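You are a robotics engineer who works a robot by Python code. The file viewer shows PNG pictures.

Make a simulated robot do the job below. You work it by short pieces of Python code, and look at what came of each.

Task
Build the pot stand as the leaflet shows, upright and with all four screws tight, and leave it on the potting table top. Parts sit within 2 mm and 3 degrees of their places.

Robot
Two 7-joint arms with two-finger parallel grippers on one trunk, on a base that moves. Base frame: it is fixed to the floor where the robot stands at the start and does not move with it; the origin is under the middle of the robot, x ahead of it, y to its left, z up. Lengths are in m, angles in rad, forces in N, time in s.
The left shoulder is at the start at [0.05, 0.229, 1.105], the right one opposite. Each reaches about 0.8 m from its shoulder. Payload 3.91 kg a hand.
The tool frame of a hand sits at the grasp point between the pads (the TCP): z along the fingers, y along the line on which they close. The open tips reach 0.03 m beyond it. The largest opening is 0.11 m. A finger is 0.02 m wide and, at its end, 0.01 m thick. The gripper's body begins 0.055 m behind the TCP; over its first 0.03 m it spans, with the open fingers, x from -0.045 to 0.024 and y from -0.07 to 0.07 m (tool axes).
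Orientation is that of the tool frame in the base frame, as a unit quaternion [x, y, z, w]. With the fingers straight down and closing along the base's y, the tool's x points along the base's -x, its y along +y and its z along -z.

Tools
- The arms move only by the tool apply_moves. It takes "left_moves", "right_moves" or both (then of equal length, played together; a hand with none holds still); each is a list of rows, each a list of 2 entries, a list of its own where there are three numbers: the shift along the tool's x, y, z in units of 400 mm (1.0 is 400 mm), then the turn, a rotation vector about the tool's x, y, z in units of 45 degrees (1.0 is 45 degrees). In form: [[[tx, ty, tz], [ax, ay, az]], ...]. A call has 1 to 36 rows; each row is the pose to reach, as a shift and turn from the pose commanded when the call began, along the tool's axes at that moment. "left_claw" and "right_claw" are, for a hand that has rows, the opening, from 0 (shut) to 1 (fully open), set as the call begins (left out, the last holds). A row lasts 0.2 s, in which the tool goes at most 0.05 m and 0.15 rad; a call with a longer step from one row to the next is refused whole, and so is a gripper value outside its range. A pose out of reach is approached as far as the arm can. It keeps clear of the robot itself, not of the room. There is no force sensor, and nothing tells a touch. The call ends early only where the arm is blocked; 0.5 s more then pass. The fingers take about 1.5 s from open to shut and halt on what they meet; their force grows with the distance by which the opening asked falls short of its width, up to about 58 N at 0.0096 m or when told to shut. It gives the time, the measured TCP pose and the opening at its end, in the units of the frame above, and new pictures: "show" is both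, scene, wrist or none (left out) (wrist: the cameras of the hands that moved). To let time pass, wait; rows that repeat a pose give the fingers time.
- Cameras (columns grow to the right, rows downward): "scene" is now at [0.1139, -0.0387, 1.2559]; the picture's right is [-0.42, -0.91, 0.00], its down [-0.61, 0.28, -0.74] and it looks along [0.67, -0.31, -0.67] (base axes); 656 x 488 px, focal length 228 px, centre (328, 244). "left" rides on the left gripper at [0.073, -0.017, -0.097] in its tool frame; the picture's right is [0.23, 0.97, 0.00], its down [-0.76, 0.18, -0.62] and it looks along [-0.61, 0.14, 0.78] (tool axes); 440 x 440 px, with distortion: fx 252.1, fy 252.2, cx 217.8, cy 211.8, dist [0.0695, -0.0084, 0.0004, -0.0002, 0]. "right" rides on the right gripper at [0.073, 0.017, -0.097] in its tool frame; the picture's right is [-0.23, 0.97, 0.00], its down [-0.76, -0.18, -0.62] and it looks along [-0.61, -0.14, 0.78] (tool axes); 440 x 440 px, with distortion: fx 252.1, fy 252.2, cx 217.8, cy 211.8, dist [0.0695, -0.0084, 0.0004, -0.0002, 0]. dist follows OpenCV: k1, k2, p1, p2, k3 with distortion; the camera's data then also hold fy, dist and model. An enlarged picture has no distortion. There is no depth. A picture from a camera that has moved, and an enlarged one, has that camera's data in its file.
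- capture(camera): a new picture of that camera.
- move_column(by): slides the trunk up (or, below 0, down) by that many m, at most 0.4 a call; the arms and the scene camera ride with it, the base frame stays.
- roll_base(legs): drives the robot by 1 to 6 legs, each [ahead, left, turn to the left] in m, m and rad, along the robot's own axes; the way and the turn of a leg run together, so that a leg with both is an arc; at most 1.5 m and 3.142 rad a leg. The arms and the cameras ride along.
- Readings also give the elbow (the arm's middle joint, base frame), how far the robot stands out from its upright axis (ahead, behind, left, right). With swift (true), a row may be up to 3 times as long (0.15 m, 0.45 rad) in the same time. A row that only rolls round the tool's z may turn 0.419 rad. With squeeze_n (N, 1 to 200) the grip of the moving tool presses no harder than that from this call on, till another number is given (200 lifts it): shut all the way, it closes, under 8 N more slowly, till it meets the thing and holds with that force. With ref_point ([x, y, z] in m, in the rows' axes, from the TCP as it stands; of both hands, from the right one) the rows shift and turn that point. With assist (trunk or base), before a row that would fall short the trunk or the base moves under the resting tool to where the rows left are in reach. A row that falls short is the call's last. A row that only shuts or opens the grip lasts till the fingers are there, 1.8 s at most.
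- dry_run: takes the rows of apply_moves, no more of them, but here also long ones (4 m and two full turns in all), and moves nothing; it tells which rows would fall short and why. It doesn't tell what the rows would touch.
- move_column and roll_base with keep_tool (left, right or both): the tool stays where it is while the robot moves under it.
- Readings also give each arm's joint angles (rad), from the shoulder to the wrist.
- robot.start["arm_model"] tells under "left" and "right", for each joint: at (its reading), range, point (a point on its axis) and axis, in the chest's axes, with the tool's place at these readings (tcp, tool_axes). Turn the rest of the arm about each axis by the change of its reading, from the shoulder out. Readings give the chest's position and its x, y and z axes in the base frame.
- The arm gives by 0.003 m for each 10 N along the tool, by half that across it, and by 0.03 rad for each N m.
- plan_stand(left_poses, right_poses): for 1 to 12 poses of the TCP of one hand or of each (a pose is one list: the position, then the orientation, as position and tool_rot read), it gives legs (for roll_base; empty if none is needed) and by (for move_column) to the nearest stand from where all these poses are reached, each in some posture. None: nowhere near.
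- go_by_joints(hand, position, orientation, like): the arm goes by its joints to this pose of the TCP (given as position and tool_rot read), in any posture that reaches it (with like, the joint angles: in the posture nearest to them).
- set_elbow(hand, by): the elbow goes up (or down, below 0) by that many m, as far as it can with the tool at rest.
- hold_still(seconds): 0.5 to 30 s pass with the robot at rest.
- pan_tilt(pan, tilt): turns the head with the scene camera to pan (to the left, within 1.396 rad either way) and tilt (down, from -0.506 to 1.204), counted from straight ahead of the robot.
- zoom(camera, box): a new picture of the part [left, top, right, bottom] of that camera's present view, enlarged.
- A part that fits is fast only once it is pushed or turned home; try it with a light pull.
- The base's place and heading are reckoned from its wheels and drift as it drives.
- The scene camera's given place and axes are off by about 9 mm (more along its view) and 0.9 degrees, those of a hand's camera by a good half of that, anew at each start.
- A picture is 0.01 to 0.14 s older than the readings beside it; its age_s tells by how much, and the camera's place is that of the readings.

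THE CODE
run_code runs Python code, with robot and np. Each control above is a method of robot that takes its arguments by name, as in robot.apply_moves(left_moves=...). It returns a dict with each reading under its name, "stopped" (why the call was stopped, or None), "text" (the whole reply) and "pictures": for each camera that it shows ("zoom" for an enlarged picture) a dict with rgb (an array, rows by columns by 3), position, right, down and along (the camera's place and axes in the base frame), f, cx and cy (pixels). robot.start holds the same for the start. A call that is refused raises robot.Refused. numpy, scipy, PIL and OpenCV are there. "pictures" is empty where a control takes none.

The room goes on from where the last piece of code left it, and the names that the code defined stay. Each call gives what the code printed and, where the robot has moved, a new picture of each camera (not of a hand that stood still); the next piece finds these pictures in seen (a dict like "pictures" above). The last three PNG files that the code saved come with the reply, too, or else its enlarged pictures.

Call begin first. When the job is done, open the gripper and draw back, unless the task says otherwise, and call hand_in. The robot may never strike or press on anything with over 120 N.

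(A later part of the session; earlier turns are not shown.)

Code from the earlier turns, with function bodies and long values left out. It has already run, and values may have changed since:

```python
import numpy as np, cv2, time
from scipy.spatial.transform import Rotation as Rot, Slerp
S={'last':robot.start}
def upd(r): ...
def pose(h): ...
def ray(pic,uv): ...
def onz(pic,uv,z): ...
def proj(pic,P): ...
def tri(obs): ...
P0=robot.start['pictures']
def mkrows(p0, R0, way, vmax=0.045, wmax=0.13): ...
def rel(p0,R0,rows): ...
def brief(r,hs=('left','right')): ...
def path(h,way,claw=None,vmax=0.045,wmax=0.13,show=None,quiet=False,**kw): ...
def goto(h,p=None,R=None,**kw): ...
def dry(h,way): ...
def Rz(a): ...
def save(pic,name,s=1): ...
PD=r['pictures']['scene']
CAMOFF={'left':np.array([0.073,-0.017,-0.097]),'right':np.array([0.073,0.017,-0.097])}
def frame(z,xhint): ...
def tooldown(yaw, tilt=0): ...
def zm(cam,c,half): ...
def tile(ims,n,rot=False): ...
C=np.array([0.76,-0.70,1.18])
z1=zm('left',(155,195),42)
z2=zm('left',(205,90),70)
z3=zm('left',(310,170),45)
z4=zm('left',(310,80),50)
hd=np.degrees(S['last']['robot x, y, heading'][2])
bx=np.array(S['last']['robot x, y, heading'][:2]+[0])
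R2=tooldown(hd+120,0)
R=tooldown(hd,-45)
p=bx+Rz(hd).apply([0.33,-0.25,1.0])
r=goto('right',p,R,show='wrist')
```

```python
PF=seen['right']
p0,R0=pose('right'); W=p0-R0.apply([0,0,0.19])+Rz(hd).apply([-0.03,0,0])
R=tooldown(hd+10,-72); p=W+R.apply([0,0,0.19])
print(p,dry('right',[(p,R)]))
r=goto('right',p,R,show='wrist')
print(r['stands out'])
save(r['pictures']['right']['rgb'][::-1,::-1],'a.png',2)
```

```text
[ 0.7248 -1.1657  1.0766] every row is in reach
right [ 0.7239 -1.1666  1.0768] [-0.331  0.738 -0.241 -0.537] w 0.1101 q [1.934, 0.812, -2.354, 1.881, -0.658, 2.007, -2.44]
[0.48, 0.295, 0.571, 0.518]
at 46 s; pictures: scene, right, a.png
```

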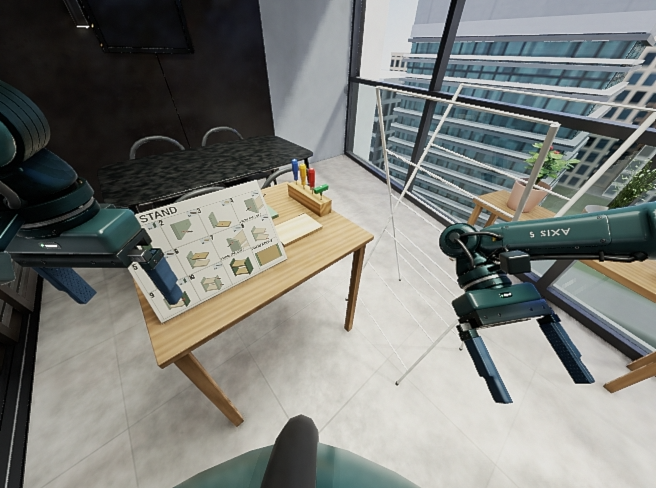

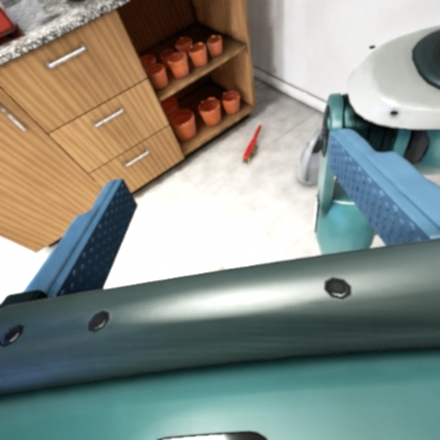

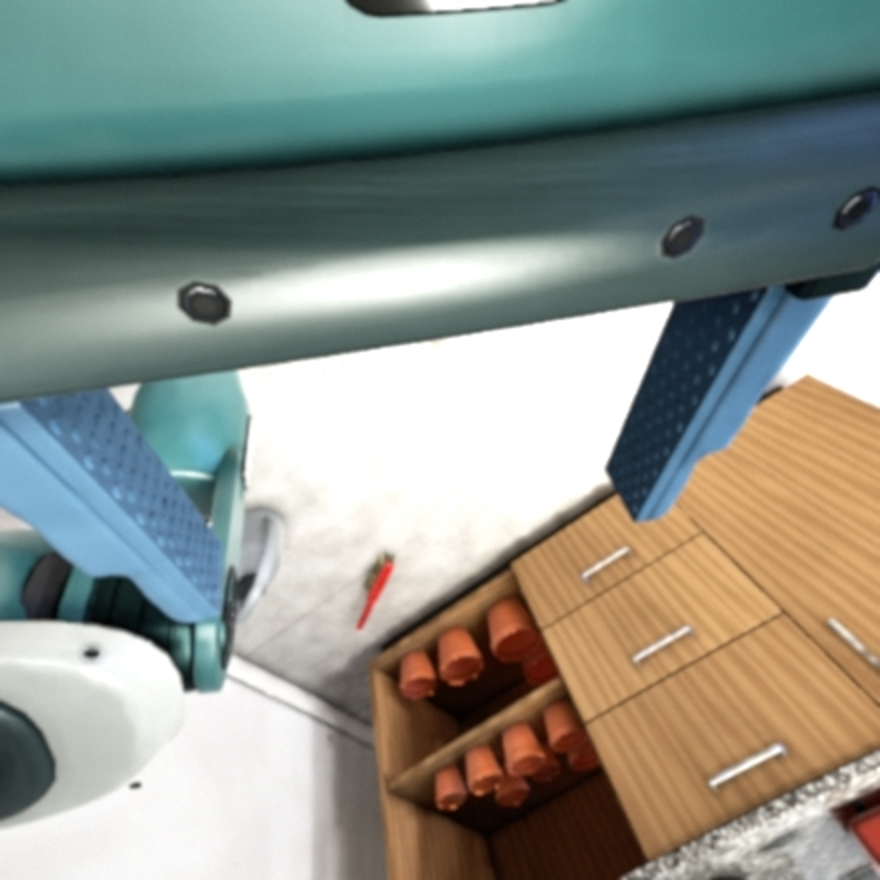

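```python
Pnow=seen['scene']
print('rack top near',tri([(Pnow,(556,125)),(P0['scene'],(454,33))]), tri([(Pnow,(556,125)),(P0['scene'],(420,32))]))
print('rack top far',tri([(Pnow,(378,89)),(P0['scene'],(309,29))]))
print('foot',onz(Pnow,(397,384),0),onz(Pnow,(347,299),0))
for uv in [(159,364),(374,237)]: print(onz(Pnow,uv,0.75))
for uv in [(258,240),(256,227),(268,214),(276,237)]: print('screw',onz(PD,uv,0.755))
R=tooldown(hd,0); p=bx+Rz(hd).apply([0.30,-0.22,1.12])
r=goto('right',p,R)
print(r['stands out'],r['right_elbow'])
```

```text
rack top near (array([ 1.0895, -1.0722,  1.273 ]), [0.0005, 0.0005]) (array([ 1.3052, -1.0834,  1.2585]), [0.021, 0.021])
rack top far (array([ 1.3884, -0.5311,  1.2786]), [0.0074, 0.0074])
foot [ 1.0379 -1.0402  0.    ] [ 1.3313 -0.5114  0.    ]
[ 0.3753 -0.5157  0.75  ]
[ 1.2007 -0.6968  0.75  ]
screw [0.9505 0.0128 0.755 ]
screw [1.062  0.0156 0.755 ]
screw [ 1.1762 -0.047   0.755 ]
screw [ 0.9516 -0.0601  0.755 ]
right [ 0.7224 -1.0914  1.1206] [-0.327  0.945  0.002  0.   ] w 0.1101 q [2.412, 1.066, -2.122, 2.384, -1.157, 1.445, -1.962]
[0.367, 0.295, 0.571, 0.558] [0.7878, -1.3852, 1.3406]
at 49 s; pictures: scene, right
```

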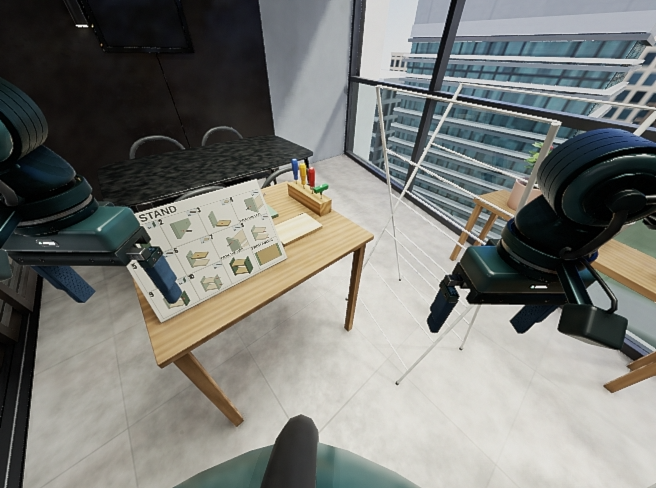

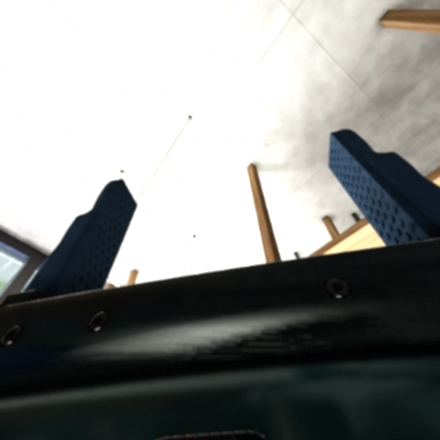

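```python
def base():
    x,y,h=S['last']['robot x, y, heading']; return np.array([x,y,0]),Rot.from_euler('z',h)
b,Rb=base()
for xh,zz,pp in [([0,0.5,1],[0,1,-0.5],[0.22,-0.45,0.92]),([0,0,1],[-0.2,1,-0.2],[0.25,-0.42,0.9]),([-1,0,0],[-0.4,1,-0.8],[0.25,-0.42,0.9]),([-1,0,0],[-0.4,1,-0.6],[0.25,-0.40,0.95]),([0,-1,0],[0,1,-1.5],[0.22,-0.45,0.95])]:
    R=Rb*frame(zz,xh); p=b+Rb.apply(pp)
    print(xh,zz,dry('right',[(p,R)]))
```

```text
[0, 0.5, 1] [0, 1, -0.5] every row is in reach
[0, 0, 1] [-0.2, 1, -0.2] every row is in reach
[-1, 0, 0] [-0.4, 1, -0.8] right hand would fall short: row 1 (row 1: joint 3, 7 at its end (1 is at the shoulder); short by 0.094 m and 0.279 rad; another posture of the arm reaches the last pose; with assist the robot looks for a place from which the rows are in reach)
[-1, 0, 0] [-0.4, 1, -0.6] right hand would fall short: row 1 (row 1: joint 3, 7 at its end (1 is at the shoulder); short by 0.072 m and 0.297 rad; another posture of the arm reaches the last pose; with assist the robot looks for a place from which the rows are in reach)
[0, -1, 0] [0, 1, -1.5] right hand would fall short: row 1 (row 1: joint 4, 7 at its end (1 is at the shoulder); short by 0.181 m and 0.995 rad; another posture of the arm reaches the last pose; with assist the robot looks for a place from which the rows are in reach)
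at 49 s; pictures: scene
```

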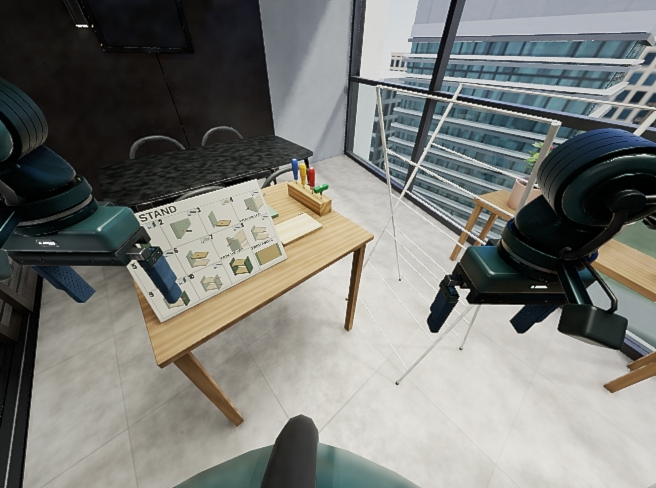

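```python
R=Rb*frame([-0.15,1,-0.15],[0,0,1]); p=b+Rb.apply([0.2,-0.42,0.9])
print(dry('right',[(p,R)]))
r=goto('right',p,R,show='wrist')
P=r['pictures']['right']; im=P['rgb'].copy(); im=cv2.resize(im,None,fx=2,fy=2,interpolation=cv2.INTER_CUBIC)
for x in [0,0.1,0.15,0.2,0.25,0.3]:
    for z in np.arange(0.3,1.0,0.05):
        uv=proj(P,b+Rb.apply([x,0,z]))*2
        cv2.circle(im,(int(uv[0]),int(uv[1])),4 if abs(z-0.75)<0.01 else 2,(255,0,0) if x in(0,0.2) else (0,0,255),-1)
save(im,'a.png')
```

```text
every row is in reach
right [ 0.767  -1.3117  0.8984] [ 0.281  0.703  0.242 -0.607] w 0.1101 q [1.257, 1.457, -2.381, 1.312, -0.113, 1.681, -2.716]
at 53 s; pictures: scene, right, a.png
```

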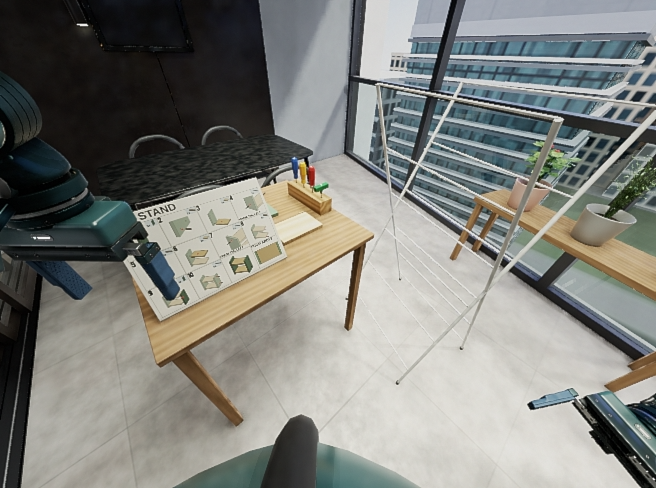

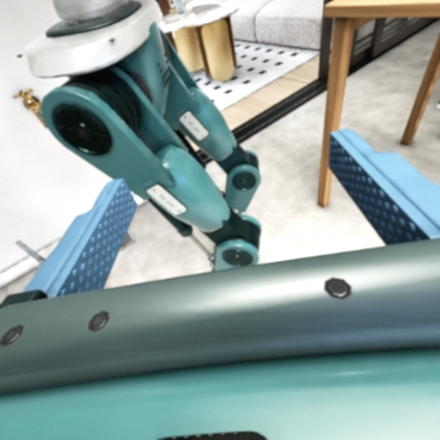

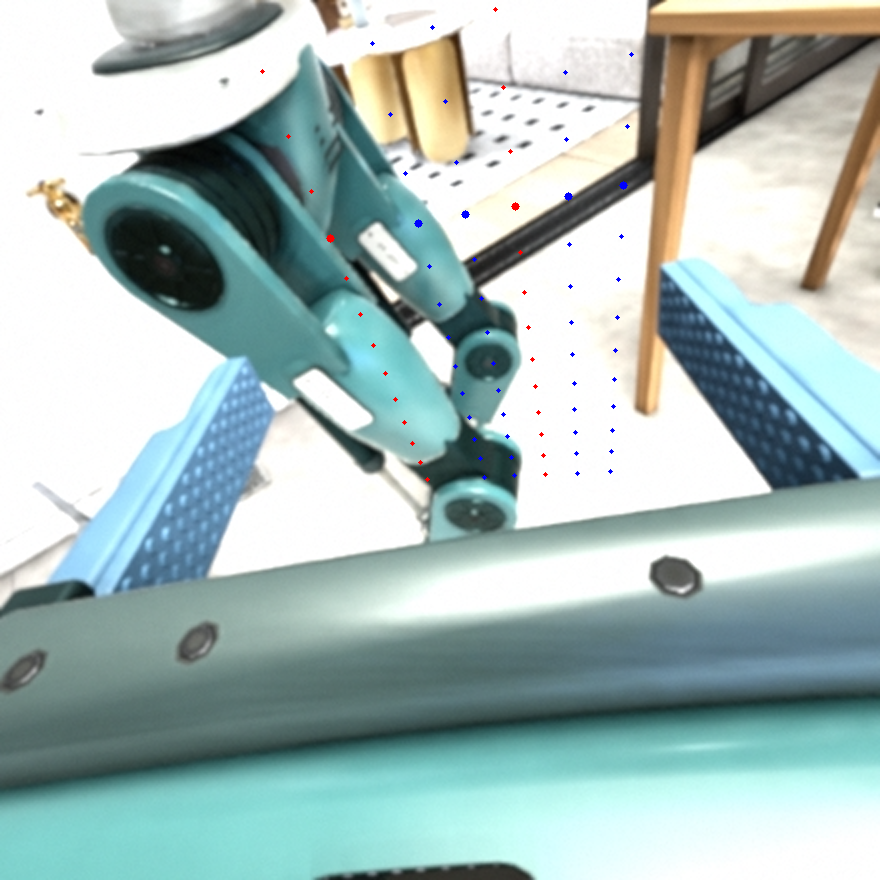

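```python
Pnow=seen['scene']
R=tooldown(hd,0); p=b+Rb.apply([0.33,-0.22,1.14])
r=goto('right',p,R)
print(r['stands out'],r['right_elbow'])
TO=np.array([0.378,-0.52,0]); TA=-12.0
def tw(u,v,z): return TO+Rz(TA).apply([u,v,z])
def wt(p): return Rz(-TA).apply(np.array(p)-TO)
for n,a,c in [('blue',(251.1,124.9),(294,159)),('T',(300,136.8),(321,187))]:
    X,e=tri([(P0['scene'],a),(Pnow,c)]); print(n,wt(X),e)
for uv in [(322,226),(308,213),(284,243)]: print('shelf',wt(onz(Pnow,uv,0.768)))
print(wt(b), wt([1.09,-1.07,1.27]), wt([1.39,-0.53,1.27]))
```

```text
right [ 0.7454 -1.0734  1.1414] [-0.327  0.945 -0.002  0.   ] w 0.1101 q [1.946, 1.063, -1.536, 2.243, -1.199, 1.74, -1.93]
[0.372, 0.295, 0.569, 0.549] [0.8161, -1.3604, 1.2739]
blue [0.7794 0.5066 0.9679] [0.0062, 0.0062]
T [0.7807 0.2943 0.9005] [0.01, 0.01]
shelf [0.6935 0.1826 0.768 ]
shelf [0.7093 0.3114 0.768 ]
shelf [0.4981 0.1899 0.768 ]
[ 0.0942 -0.5769  0.    ] [ 0.8108 -0.3899  1.27  ] [0.992  0.2006 1.27  ]
at 56 s; pictures: scene, right
```

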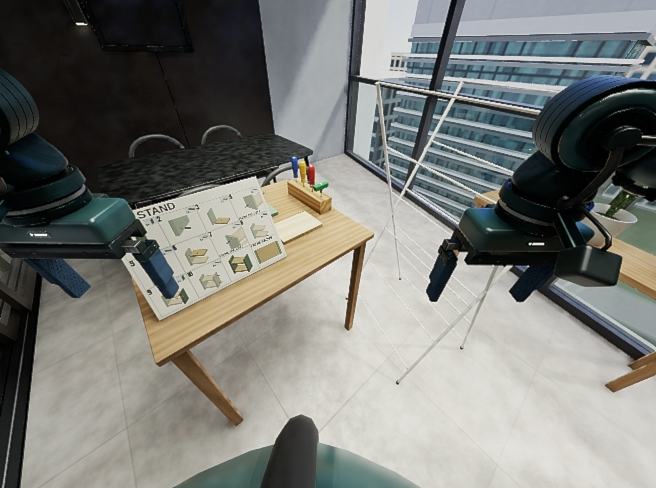

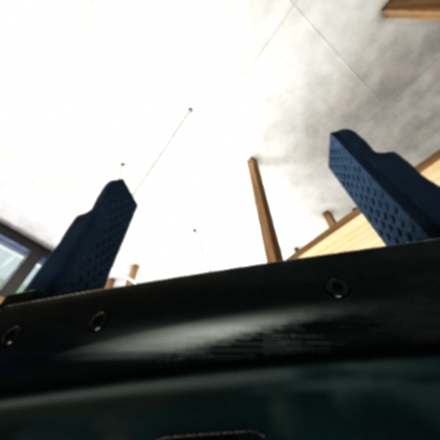

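```python
r=upd(robot.set_elbow(hand='right',by=-0.2)); print(r['stands out'],r['right_elbow'],r['right_joint angles'])
r=goto('left',b+Rb.apply([0.33,0.25,1.15]),tooldown(hd,0))
def legto(u,v,hdeg):
    b,Rb=base(); d=Rb.inv().apply(tw(u,v,0)-b); h=S['last']['robot x, y, heading'][2]
    return d,np.radians(hdeg+TA)-h
def drive(u=None,v=None,hdeg=None,**kw):
    if hdeg is not None:
        h=S['last']['robot x, y, heading'][2]; dh=np.radians(hdeg+TA)-h
        if abs(dh)>0.003:
            r=upd(robot.roll_base(legs=[[0,0,float(dh)]],**kw))
            if r['stopped']: print(r['stopped']); return r
    if u is not None:
        b,Rb=base(); d=Rb.inv().apply(tw(u,v,0)-b)
        r=upd(robot.roll_base(legs=[[float(d[0]),float(d[1]),0]],**kw))
    b,Rb=base(); print('base',wt(b),np.degrees(r['robot x, y, heading'][2])-TA,r['stopped'],r['stands out'])
    return r
r=drive(0.2,-0.40,90)
print(wt(r['right_elbow']))
```

```text
[0.372, 0.295, 0.57, 0.544] [0.8346, -1.3308, 1.1994] [1.401, 0.974, -0.942, 2.253, -1.323, 2.007, -1.84]
left [ 0.4567 -0.7022  1.1496] [-0.329  0.944 -0.002 -0.001] w 0.1098 q [1.847, 1.147, -1.422, 2.232, -1.223, 1.812, -1.998]
base [ 0.1962 -0.3983  0.    ] 89.34930234266115 None [0.373, 0.295, 0.566, 0.544]
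[ 0.6778 -0.1705  1.201 ]
at 62 s; pictures: scene, right, left
```

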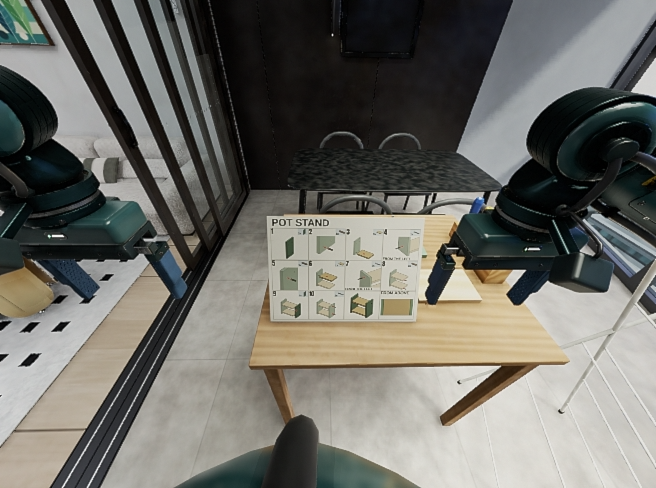

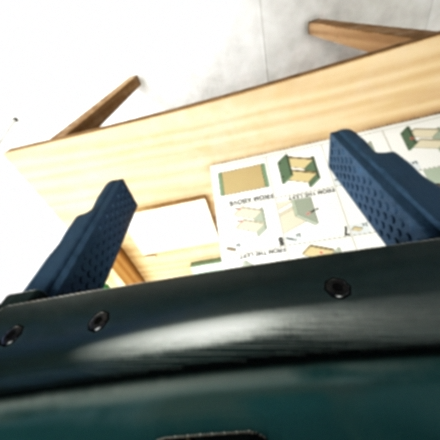

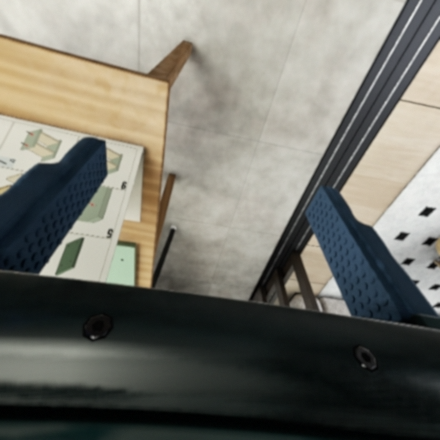

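```python
P=seen['scene']; PL=seen['left']; PR=seen['right']
print('corner near-right',wt(tri([(P,(249,364)),(PL,(167,81))])[0]))
print('corner far-right',wt(tri([(P,(570,361)),(PR,(6,152))])[0]))
print('leaflet bottom', wt(tri([(P,(417,321)),(PR,(211,164))])[0]),wt(tri([(P,(271,321)),(PL,(143,146))])[0]))
print('leaflet top', wt(tri([(P,(424,215)),(Pnow,(259,178))])[0]))
print('rack foot',wt(onz(P,(561,412),0)))
z=robot.zoom(camera='scene',box=[262,208,430,328])
r=drive(0.27,-0.23)
print(wt(r['right_elbow']))
```

```text
corner near-right [ 0.0256 -0.0507  0.8361]
corner far-right [ 0.8864 -0.0141  0.7226]
leaflet bottom [0.485  0.11   0.7259] [0.0559 0.0554 0.8394]
leaflet top [0.4638 0.2329 1.0432]
rack foot [ 1.3667  0.0358 -0.    ]
base [ 0.2649 -0.249   0.    ] 89.17741500412188 stopped in leg 1: the robot was blocked (the scanner: something stands in the base's way); the commanded pose is now the measured one [0.373, 0.295, 0.566, 0.544]
[ 0.7447 -0.0189  1.1983]
at 68 s; pictures: scene, right, left, 083_zoom.png
```

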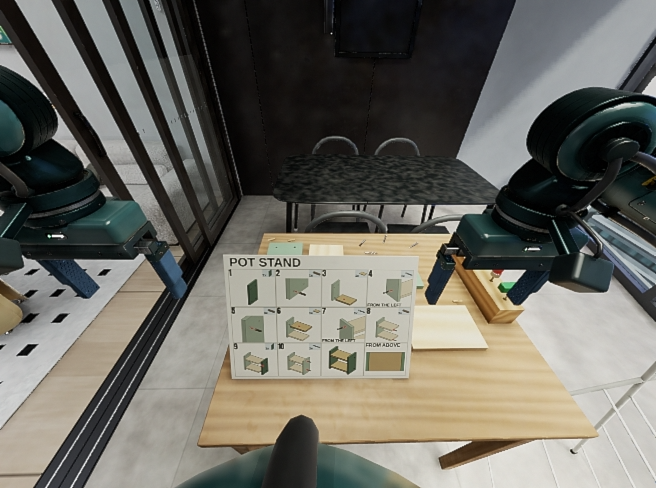

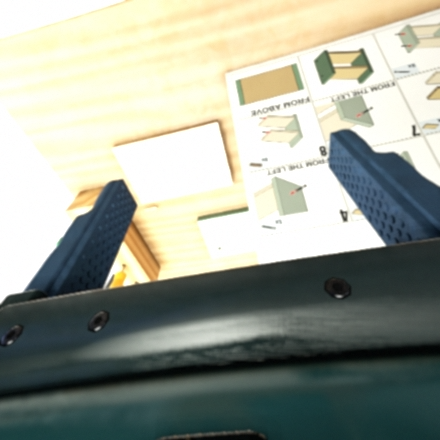

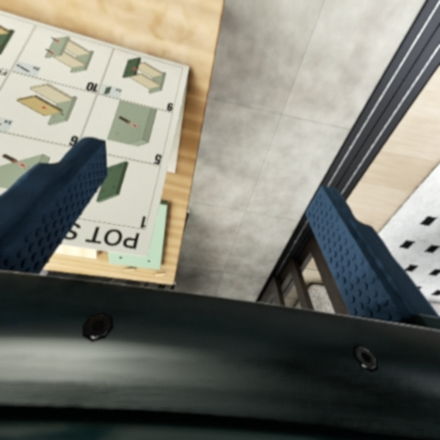

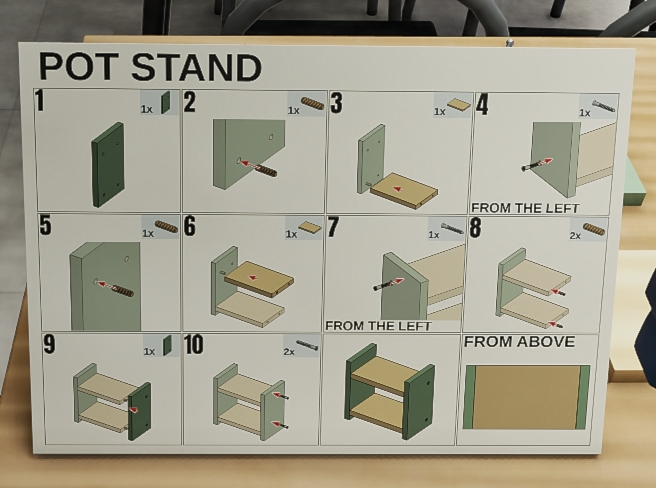

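```python
def td(yaw,tilt=0): return tooldown(yaw+TA,tilt)
R=td(90,30); p=tw(0.55,0.42,1.02)
way=[(tw(0.58,0.2,1.14),td(90,15)),(p,R)]
print(dry('right',way))
r=path('right',way,show='wrist'); print(wt(r['right_elbow']))
```

```text
every row is in reach
right [ 1.0038 -0.2236  1.0228] [-0.608  0.751  0.16   0.2  ] w 0.1101 q [1.33, 0.639, -1.246, 1.152, -2.063, 1.192, -2.642]
[0.6649 0.0478 1.1669]
at 71 s; pictures: scene, right
```

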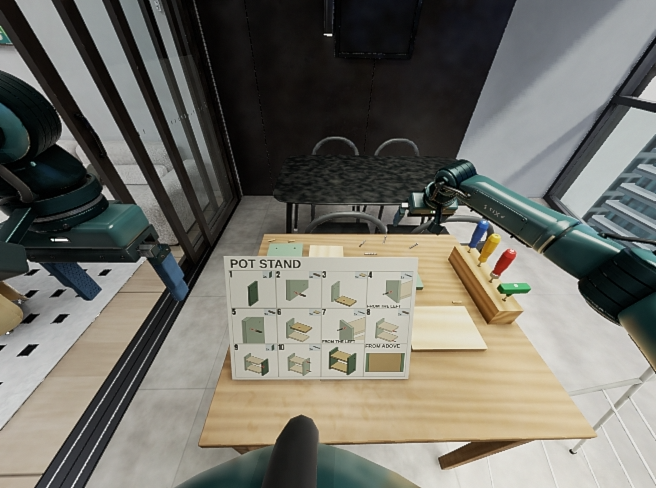

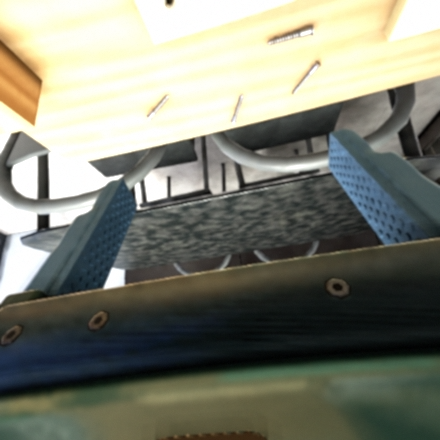

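```python
Z=[zm('right',c,30) for c in [(307,76),(291,36),(237,108),(158,105)]]
save(tile(Z,2,True),'a.png')
z=robot.zoom(camera='scene',box=[455,215,545,305])
```

```text
at 71 s; pictures: a.png
```

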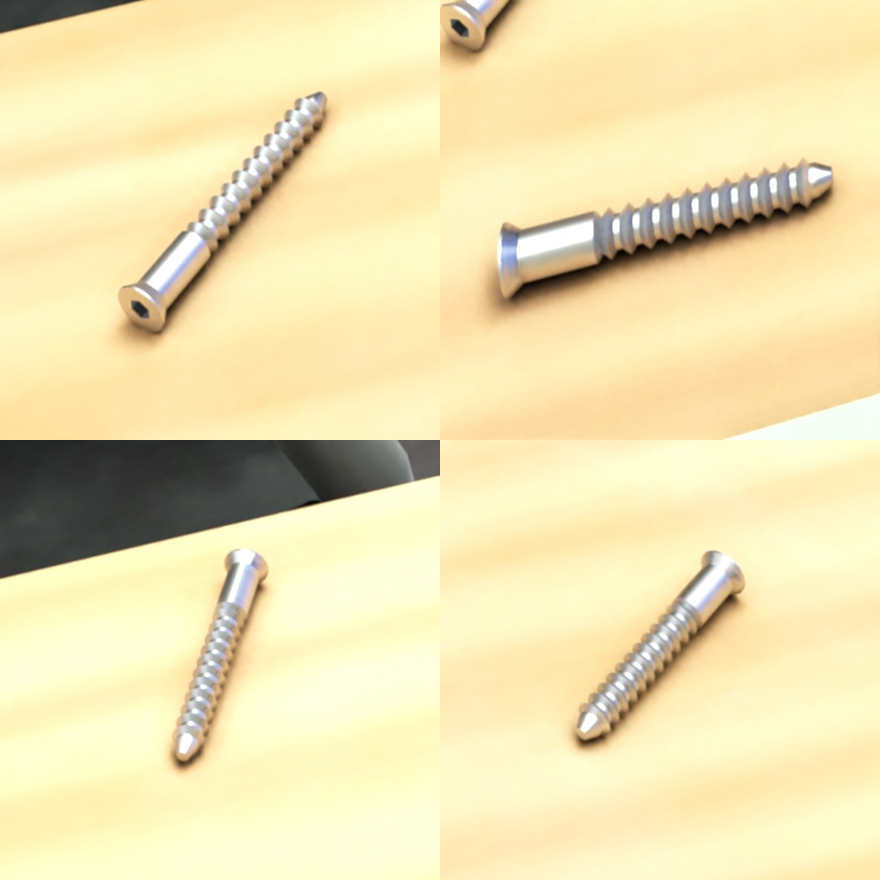

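```python
Ps=seen['scene']
r=path('right',[(tw(0.58,0.2,1.14),td(90,15)),(tw(0.52,0.10,1.15),td(90,10))])
print('TL',wt(tri([(Ps,(223,254)),(P,(266,215)),(Pnow,(259,178))][:2])[0]), 'TR',wt(tri([(Ps,(418,258)),(P,(424,215)),(Pnow,(259,178))])[0]))
print('BL',wt(onz(Ps,(232,378),0.755)),'BR',wt(onz(Ps,(410,379),0.755)))
print(wt(onz(Ps,(198,443),0.75)),wt(onz(Ps,(598,434),0.75)))
# nominal camera in tool frame
CAMR={}
for h in ('left','right'):
    s=1 if h=='left' else -1
    al=-CAMOFF[h]/np.linalg.norm(CAMOFF[h]); 
    pic=P0[h]; Rt=Rot.from_quat(robot.start[h+'_tool_rot'])
    M=np.stack([pic['right'],pic['down'],pic['along']],1)
    print(h,Rt.inv().as_matrix()@M, Rt.inv().apply(pic['position']-np.array(robot.start[h+'_position'])),al)
    CAMR[h]=Rot.from_matrix(Rt.inv().as_matrix()@M)
```

```text
right [ 0.9095 -0.53    1.1446] [-0.628  0.773  0.058  0.071] w 0.1101 q [1.482, 1.145, -1.042, 2.279, -1.468, 1.852, -2.037]
TL [0.0393 0.244  1.0388] TR [0.4547 0.2122 1.054 ]
BL [0.0278 0.0951 0.755 ] BR [0.4724 0.0873 0.755 ]
[-0.0069 -0.0275  0.75  ] [ 0.8477 -0.0234  0.75  ]
left [[ 0.2287 -0.759  -0.6096]
 [ 0.9735  0.1782  0.1433]
 [-0.0001 -0.6262  0.7797]] [ 0.071  -0.0181 -0.0963] [-0.5955  0.1387  0.7913]
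right [[-0.2271 -0.7619 -0.6066]
 [ 0.9739 -0.1772 -0.142 ]
 [ 0.0007 -0.623   0.7823]] [ 0.0713  0.0174 -0.0984] [-0.5955 -0.1387  0.7913]
at 74 s; pictures: scene, right
```

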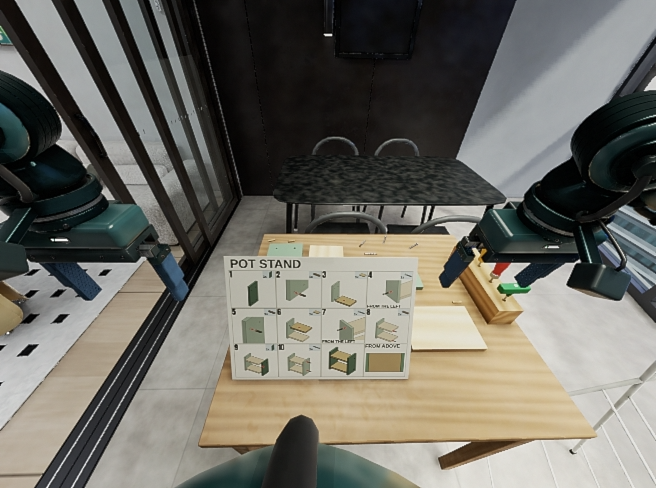

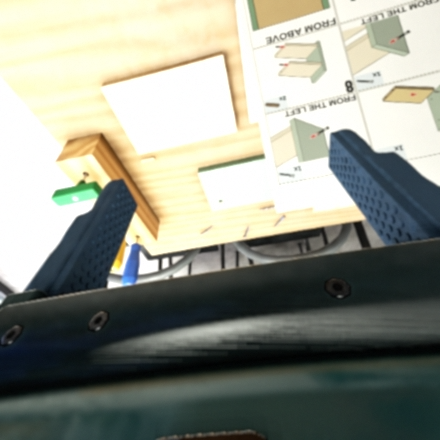

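```python
r=goto('right',tw(0.48,0.08,1.16),td(90,10))
print(wt(r['right_elbow']))
r=drive(0.17,-0.47)
LC=tw(0.25,0.163,0.90); LN=Rz(TA).apply(np.array([0,-0.29,0.145])/np.hypot(0.29,0.145))
def look(h,target,d,dist,xhint,pix=(218,130)):
    # d: viewing direction (world); returns TCP pose
    d=np.array(d,float)/np.linalg.norm(d)
    rt=CAMR[h].apply([(pix[0]-218)/252,(pix[1]-212)/252,1]); rt/=np.linalg.norm(rt)
    A=frame(rt,[1,0,0]); B=frame(d,xhint); R=B*A.inv()
    return np.array(target)-d*dist-R.apply(CAMOFF[h]),R
def T(v): return Rz(TA).apply(v)
def dirv(az,el): return T([np.cos(np.radians(az))*np.cos(np.radians(el)),np.sin(np.radians(az))*np.cos(np.radians(el)),-np.sin(np.radians(el))])
def calposes(h):
    out=[]
    s=1 if h=='left' else -1
    for az,el,dist,roll in [(90,45,0.34,0),(90,25,0.28,0),(90-s*25,25,0.28,20),(90-s*35,45,0.28,-20),(90-s*20,55,0.30,40),(90,60,0.34,0),(90+s*20,50,0.30,-30),(90+s*20,30,0.26,-50),(90,35,0.24,-25),(90-s*10,35,0.26,50),(90-s*20,35,0.30,80),(90-s*10,40,0.24,10)]:
        d=dirv(az,el); xh=Rot.from_rotvec(d*np.radians(-roll*s)).apply([0,0,-1])
        out.append(look(h,LC,d,dist,xh))
    return out
for h in ('left','right'):
    ps=calposes(h)
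    for p,R in ps: print(h,wt(p),round(float((p+R.apply([0,0,0.03])-LC)@LN),3))
    print(dry(h,ps))
```

```text
right [ 0.864  -0.5419  1.1615] [-0.626  0.775  0.055  0.068] w 0.1101 q [1.667, 1.03, -1.155, 2.32, -1.358, 1.85, -1.838]
[ 0.7541 -0.0309  1.2456]
base [ 0.168  -0.4691  0.    ] 89.34930234266115 None [0.373, 0.295, 0.566, 0.55]
left [0.2414 0.03   1.082 ] 0.177
left [0.2414 0.0302 1.0002] 0.135
left [0.1749 0.0491 0.9957] 0.12
left [0.2015 0.0871 1.0402] 0.109
left [0.1929 0.0906 1.0618] 0.119
left [0.2414 0.0817 1.1102] 0.149
left [0.2905 0.0807 1.0621] 0.126
left [0.3072 0.0676 0.9964] 0.104
left [0.2569 0.0826 0.9991] 0.09
left [0.1997 0.0623 0.9948] 0.107
left [0.1648 0.0332 1.0028] 0.139
left [0.2231 0.0936 1.0039] 0.084
left hand would fall short: row 8 (row 8: joint 2 at its end (1 is at the shoulder); short by 0.052 m and 0.367 rad; another posture of the arm reaches the last pose; with assist the robot looks for a place from which the rows are in reach)
right [0.2587 0.0303 1.0825] 0.177
right [0.2587 0.0302 1.0007] 0.135
right [0.3253 0.0493 0.9961] 0.12
right [0.2983 0.0873 1.0406] 0.109
right [0.3074 0.0909 1.0621] 0.118
right [0.2587 0.082  1.1106] 0.149
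right [0.2094 0.081  1.0625] 0.126
right [0.1926 0.0678 0.9968] 0.104
right [0.243  0.0827 0.9996] 0.09
right [0.3007 0.0624 0.995 ] 0.107
right [0.3357 0.0333 1.0029] 0.139
right [0.2771 0.0938 1.0044] 0.084
every row is in reach
at 76 s; pictures: scene, right, left
```

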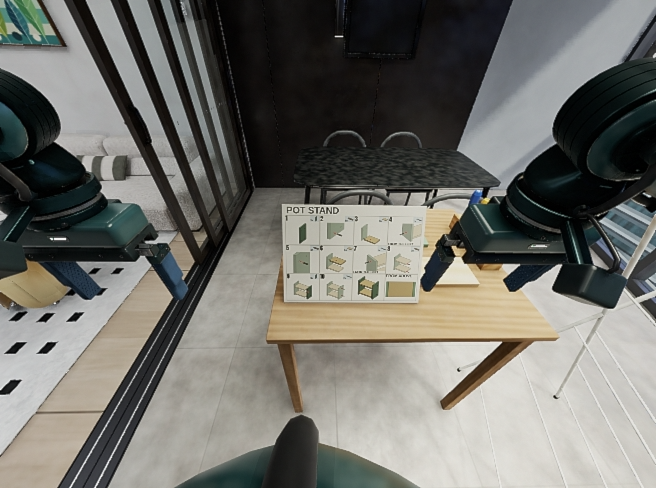

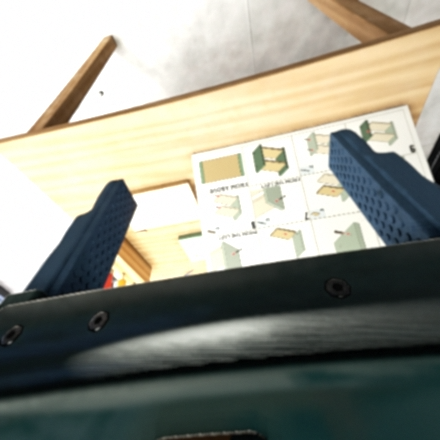

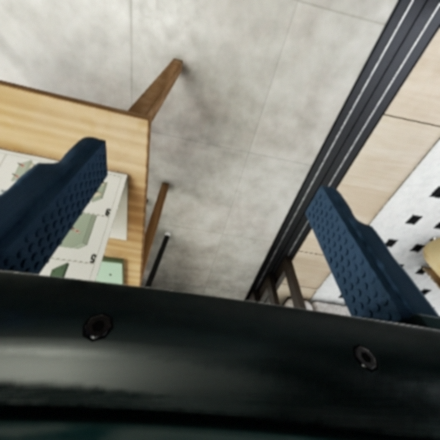

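```python
CAL={'left':[],'right':[]}
SC=[robot.zoom(camera='scene',box=[270,195,440,315])['pictures']['zoom']]
for h in ('left','right'):
    park=pose(h)
    ps=calposes(h)
    if h=='left': ps.pop(7)
    for p,R in ps:
        t=dry(h,[(p,R)])
        if 'every row' not in t: print('skip',t[:80]); continue
        r=goto(h,p,R,quiet=True)
        if r['stopped']: break
        r=upd(robot.hold_still(seconds=0.6))
        pic=robot.capture(camera=h)['pictures'][h]
        z=robot.zoom(camera=h,box=[85,0,355,270])['pictures']['zoom']
        CAL[h].append(dict(p=np.array(r[h+'_position']),q=np.array(r[h+'_tool_rot']),j=r[h+'_joint angles'],chest=r['chest position'],pic=pic,z=z,cmd=(p,R)))
        Rt=Rot.from_quat(r[h+'_tool_rot']); M=Rot.from_matrix(np.stack([pic['right'],pic['down'],pic['along']],1))
        print(h,'err',(np.array(r[h+'_position'])-p)*1e3,'cam',Rt.inv().apply(pic['position']-np.array(r[h+'_position']))*1e3,(CAMR[h].inv()*Rt.inv()*M).as_rotvec()*1e3, z['position']-pic['position'])
    goto(h,*calposes(h)[0],quiet=True)
    goto(h,*park)
save(tile([c['z'] for c in CAL['left']],4),'a.png',0.6); save(tile([c['z'] for c in CAL['right']],4),'b.png',0.6)
print({k:v for k,v in z.items() if k!='rgb'})
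```

```text
left err [-0.0103  0.4201 -0.438 ] cam [ 74.7157 -19.087  -95.7745] [ 3.3272 -0.0803  1.3129] [0. 0. 0.]
left err [ 1.1613 -0.4135  0.5741] cam [ 75.6901 -18.9609 -97.1389] [ 3.9901 -0.1072  2.3938] [0. 0. 0.]
left err [-0.3106  0.0336 -0.3765] cam [ 76.3575 -17.7222 -96.5221] [3.9321 0.4523 0.2168] [0. 0. 0.]
left err [-1.4514  0.5829  0.1983] cam [ 71.8865 -18.8178 -96.9161] [ 4.2884 -3.2912  1.489 ] [0. 0. 0.]
left err [-0.0581 -0.4091 -1.1839] cam [ 73.8788 -19.6113 -96.2812] [ 4.5808 -0.4511  1.8865] [0. 0. 0.]
left err [ 0.452  -0.7969  1.6508] cam [ 74.8717 -19.6493 -95.0789] [3.5798 1.1341 0.9478] [0. 0. 0.]
left err [ 1.1442  0.6349 -2.0545] cam [ 72.7545 -18.9162 -96.5489] [ 4.8298  0.7    -0.226 ] [0. 0. 0.]
left err [-0.3614 -0.6506  2.1747] cam [ 72.7082 -19.1756 -96.404 ] [ 5.2335 -1.7681  0.9313] [0. 0. 0.]
left err [-1.7624  0.4586 -2.1733] cam [ 73.8413 -18.0982 -95.8596] [ 0.4976 -1.1583  3.0695] [0. 0. 0.]
left err [0.569  0.4589 1.2522] cam [ 74.695  -15.6489 -96.8445] [5.4885 0.7267 0.7267] [0. 0. 0.]
left err [ 1.6265 -1.9767  0.2644] cam [ 73.4453 -16.7315 -96.8141] [ 4.5018 -4.9586 -0.3593] [0. 0. 0.]
left [ 0.276  -0.6392  1.1516] [-0.626  0.78  -0.003  0.001] w 0.1098 q [2.269, 1.133, -1.897, 2.232, -1.15, 1.637, -2.07]
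right err [-1.3018  0.3791  0.2278] cam [ 72.7229  17.1772 -97.6918] [-1.8089  1.1471  2.4392] [0. 0. 0.]
right err [ 1.0035 -0.6959 -0.6113] cam [ 71.7362  16.9858 -98.3885] [1.3564 1.1944 0.1902] [0. 0. 0.]
right err [ 0.4737 -0.1419 -0.104 ] cam [ 71.7513  17.569  -96.9898] [-1.6082  0.2994 -0.3298] [0. 0. 0.]
right err [ 0.8968  0.6439 -1.6411] cam [ 72.2933  16.3399 -97.7805] [-1.3877  0.1457  0.2262] [0. 0. 0.]
right err [-0.2455  1.0138  1.2291] cam [ 74.0174  17.7012 -96.4151] [0.8006 1.537  0.4589] [0. 0. 0.]
right err [ 0.3387 -1.4403 -0.3099] cam [ 72.6457  16.8477 -97.4743] [2.3577 0.151  2.3596] [0. 0. 0.]
right err [ 0.1979 -0.3064 -0.8606] cam [ 71.8146  17.0242 -98.5656] [0.6191 0.0191 0.5701] [0. 0. 0.]
right err [-0.9758  0.1574  1.2329] cam [ 72.3693  15.5501 -97.2871] [-0.6897  1.2313  1.4839] [0. 0. 0.]
right err [ 0.2232 -0.0892  0.7076] cam [ 72.8006  17.3854 -95.6647] [-2.1521  1.0023  1.3239] [0. 0. 0.]
right err [-0.249   0.2961 -1.238 ] cam [ 72.9048  17.8952 -98.2909] [ 1.4612 -1.78   -0.242 ] [0. 0. 0.]
right err [-0.655   0.7426  0.8857] cam [ 71.4792  17.0972 -98.8016] [-0.9068 -0.9237  0.3321] [0. 0. 0.]
right err [ 1.287  -0.7506  0.0315] cam [ 72.4729  16.7145 -97.0525] [-1.3105  1.3269  2.6979] [0. 0. 0.]
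right [ 0.7262 -0.735   1.1621] [-0.627  0.774  0.06   0.063] w 0.1101 q [2.454, 1.033, -2.037, 2.323, -1.204, 1.443, -1.969]
{'position': array([ 0.652 , -0.5968,  1.0543]), 'right': array([-0.9039,  0.2893,  0.315 ]), 'down': array([0.3989, 0.305 , 0.8648]), 'along': array([ 0.1542,  0.9073, -0.3911]), 'f': 419.8, 'cx': 216.4, 'cy': 341.1, 'age_s': 0.018}
at 135 s; pictures: scene, a.png, b.png
```

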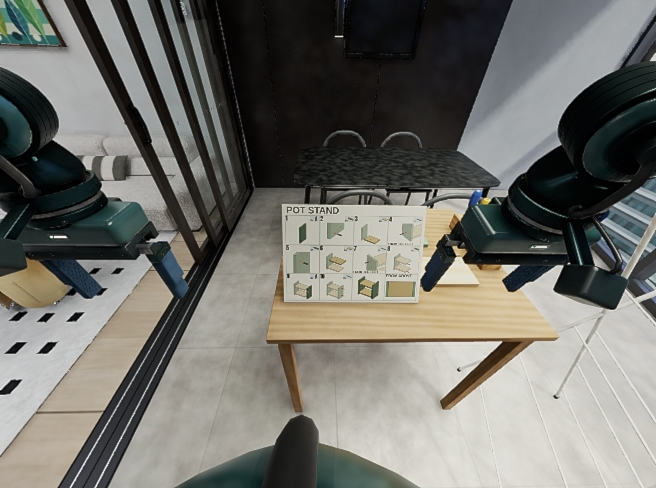

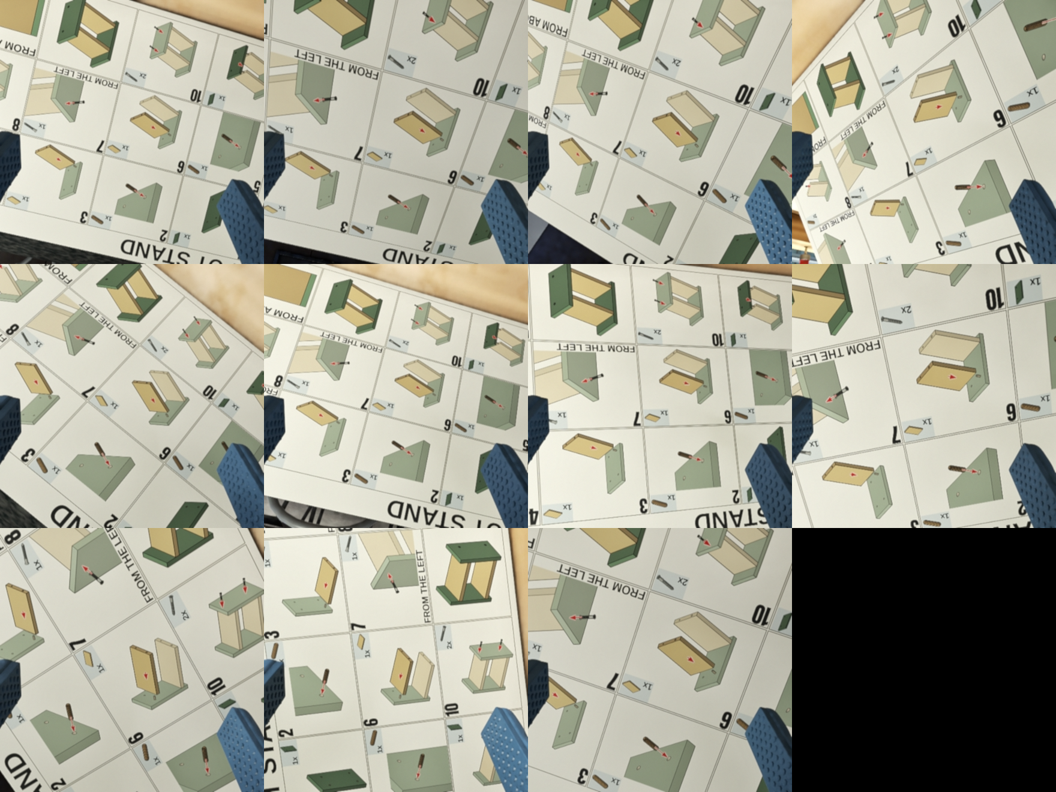

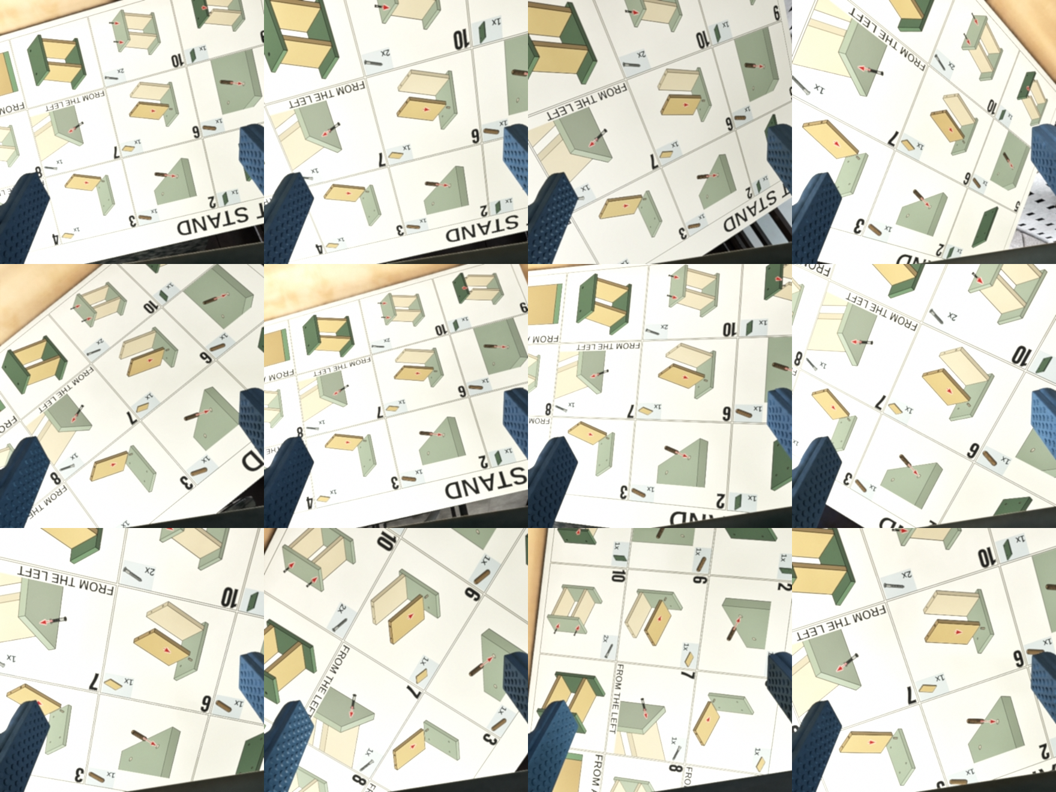

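```python
from scipy.optimize import least_squares
views=[(h,c) for h in ('left','right') for c in CAL[h]]
EX=T([1,0,0]); EY=np.cross(LN,EX)
def Kof(p): return np.array([[p['f'],0,p['cx']],[0,p.get('fy',p['f']),p['cy']],[0,0,1.]])
def Rof(p): return Rot.from_matrix(np.stack([p['right'],p['down'],p['along']],1))
sc=0.0006; Wd,Hd=760,580
def Hplane(p):
    A=np.stack([EX*sc,-EY*sc,LC-EX*sc*Wd/2+EY*sc*Hd/2-p['position']],1)
    return Kof(p)@Rof(p).as_matrix().T@A
def gray(p): return cv2.cvtColor(p['rgb'],cv2.COLOR_RGB2GRAY)
def rect(p,H): return cv2.warpPerspective(gray(p),H,(Wd,Hd),flags=cv2.INTER_CUBIC|cv2.WARP_INVERSE_MAP)
def norm(g):
    g=g.astype(np.float32); m=cv2.GaussianBlur(g,(0,0),8); d=cv2.GaussianBlur(g,(0,0),1.0)-m
    s=np.sqrt(cv2.GaussianBlur(d*d,(0,0),12)+16); return np.clip(128+30*d/s,0,255).astype(np.uint8)
ref=rect(SC[0],Hplane(SC[0])); sift=cv2.SIFT_create(); kr,dr=sift.detectAndCompute(ref,None)
refn=norm(ref)
mask=np.zeros_like(ref); mask[35:-40,40:-40]=255
pts=cv2.goodFeaturesToTrack(refn,250,0.05,14,mask=mask)
OBS=[]
for h,c in views:
    z=c['z'];H=Hplane(z);g=rect(z,H);k,d=sift.detectAndCompute(g,None)
    ms=cv2.BFMatcher().knnMatch(dr,d,k=3); a=[];b_=[]
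    for m in ms:
        for mm in m[:2]:
            if np.linalg.norm(np.array(kr[mm.queryIdx].pt)-k[mm.trainIdx].pt)<50 and mm.distance<250: a.append(kr[mm.queryIdx].pt);b_.append(k[mm.trainIdx].pt);break
    H2,inl=cv2.findHomography(np.array(a),np.array(b_),cv2.RANSAC,2.0); H=H@H2
    for it in range(2):
        g=norm(rect(z,H))
        p1,st,er=cv2.calcOpticalFlowPyrLK(refn,g,pts,None,winSize=(21,21),maxLevel=1)
        uv=cv2.perspectiveTransform(p1.astype(np.float64),H)[:,0]
        ok=(st[:,0]==1)&(er[:,0]<12)&(uv.min(1)>12)&(uv.max(1)<428)
        H3,inl2=cv2.findHomography(pts[ok],p1[ok],cv2.RANSAC,0.8)
        idx=np.where(ok)[0][inl2[:,0]==1]
        H=H@H3
    OBS.append((idx,uv[idx])); print(h,inl.sum(),len(idx),end='; ')
save(ref,'a.png')
```

```text
left 238 146; left 142 94; left 85 105; left 66 124; left 130 120; left 185 154; left 227 131; left 96 61; left 122 87; left 120 116; left 94 70; right 241 151; right 222 104; right 206 111; right 174 112; right 202 116; right 218 158; right 186 124; right 133 82; right 138 67; right 158 86; right 199 117; right 129 64;
at 135 s; pictures: a.png
```

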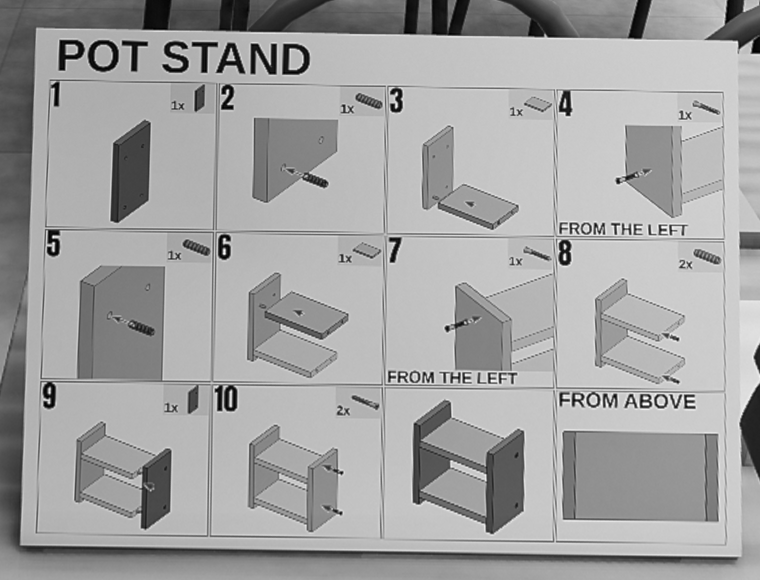

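```python
from scipy.sparse import lil_matrix
XY=np.stack([(pts[:,0,0]-Wd/2)*sc,-(pts[:,0,1]-Hd/2)*sc],1).astype(float)
BM=np.stack([EX,EY,LN],1)
def plane_pts(hp,dxy):
    x,y=XY.T; w=1+hp[2]*x+hp[3]*y
    q=np.stack([(x+hp[1]*y)/w,(y*(1+hp[0]))/w],1)+dxy
    return LC+q@BM[:,:2].T
nv=len(views); npt=len(XY)
def unpack(x): return x[:4],x[4:10].reshape(2,3),x[10:10+6*nv].reshape(nv,6),x[10+6*nv:].reshape(npt,2)
def res(x,fixK=False):
    hp,kk,cp,dxy=unpack(x); X=plane_pts(hp,dxy*1e-3); out=[]
    for i,((h,c),(idx,uv)) in enumerate(zip(views,OBS)):
        z=c['z'];R=Rof(z)*Rot.from_rotvec(cp[i,:3]);C=z['position']+cp[i,3:]
        q=R.inv().apply(X[idx]-C);k=kk[0 if h=='left' else 1]
        out.append((q[:,:2]/q[:,2:]*z['f']*(1+k[0])+[z['cx']+k[1],z['cy']+k[2]]-uv).ravel())
    out.append(dxy.ravel()*0.5); out.append((kk*[1e4 if fixK else 1,1e2 if fixK else 1e-3,1e2 if fixK else 1e-3]).ravel())
    return np.concatenate(out)
x0=np.zeros(10+6*nv+2*npt)
sol=least_squares(res,x0,loss='soft_l1',f_scale=0.3,x_scale='jac',max_nfev=15)
hp,kk,cp,dxy=unpack(sol.x); print(hp,kk,np.std(sol.fun[:-2*npt-6]))
```

```text
[0.0183 0.0003 0.0841 0.0811] [[ 0.0127 -5.4389  0.4129]
 [ 0.0035 -1.4108  1.9583]] 2.148582452834014
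at 135 s; pictures: none, as the robot has not moved
```

```python
t0=time.time()
sol=least_squares(res,x0,method='lm',max_nfev=8000)
hp,kk,cp,dxy=unpack(sol.x); print(hp,kk,np.std(sol.fun[:-2*npt-6]),time.time()-t0)
```

```text
[-0.0168  0.0055 -0.0096 -0.0891] [[ 0.0009 -0.542  -0.1973]
 [ 0.0004 -0.3371 -0.3257]] 0.07401908006630563 44.94246053695679
at 135 s; pictures: none, as the robot has not moved
```

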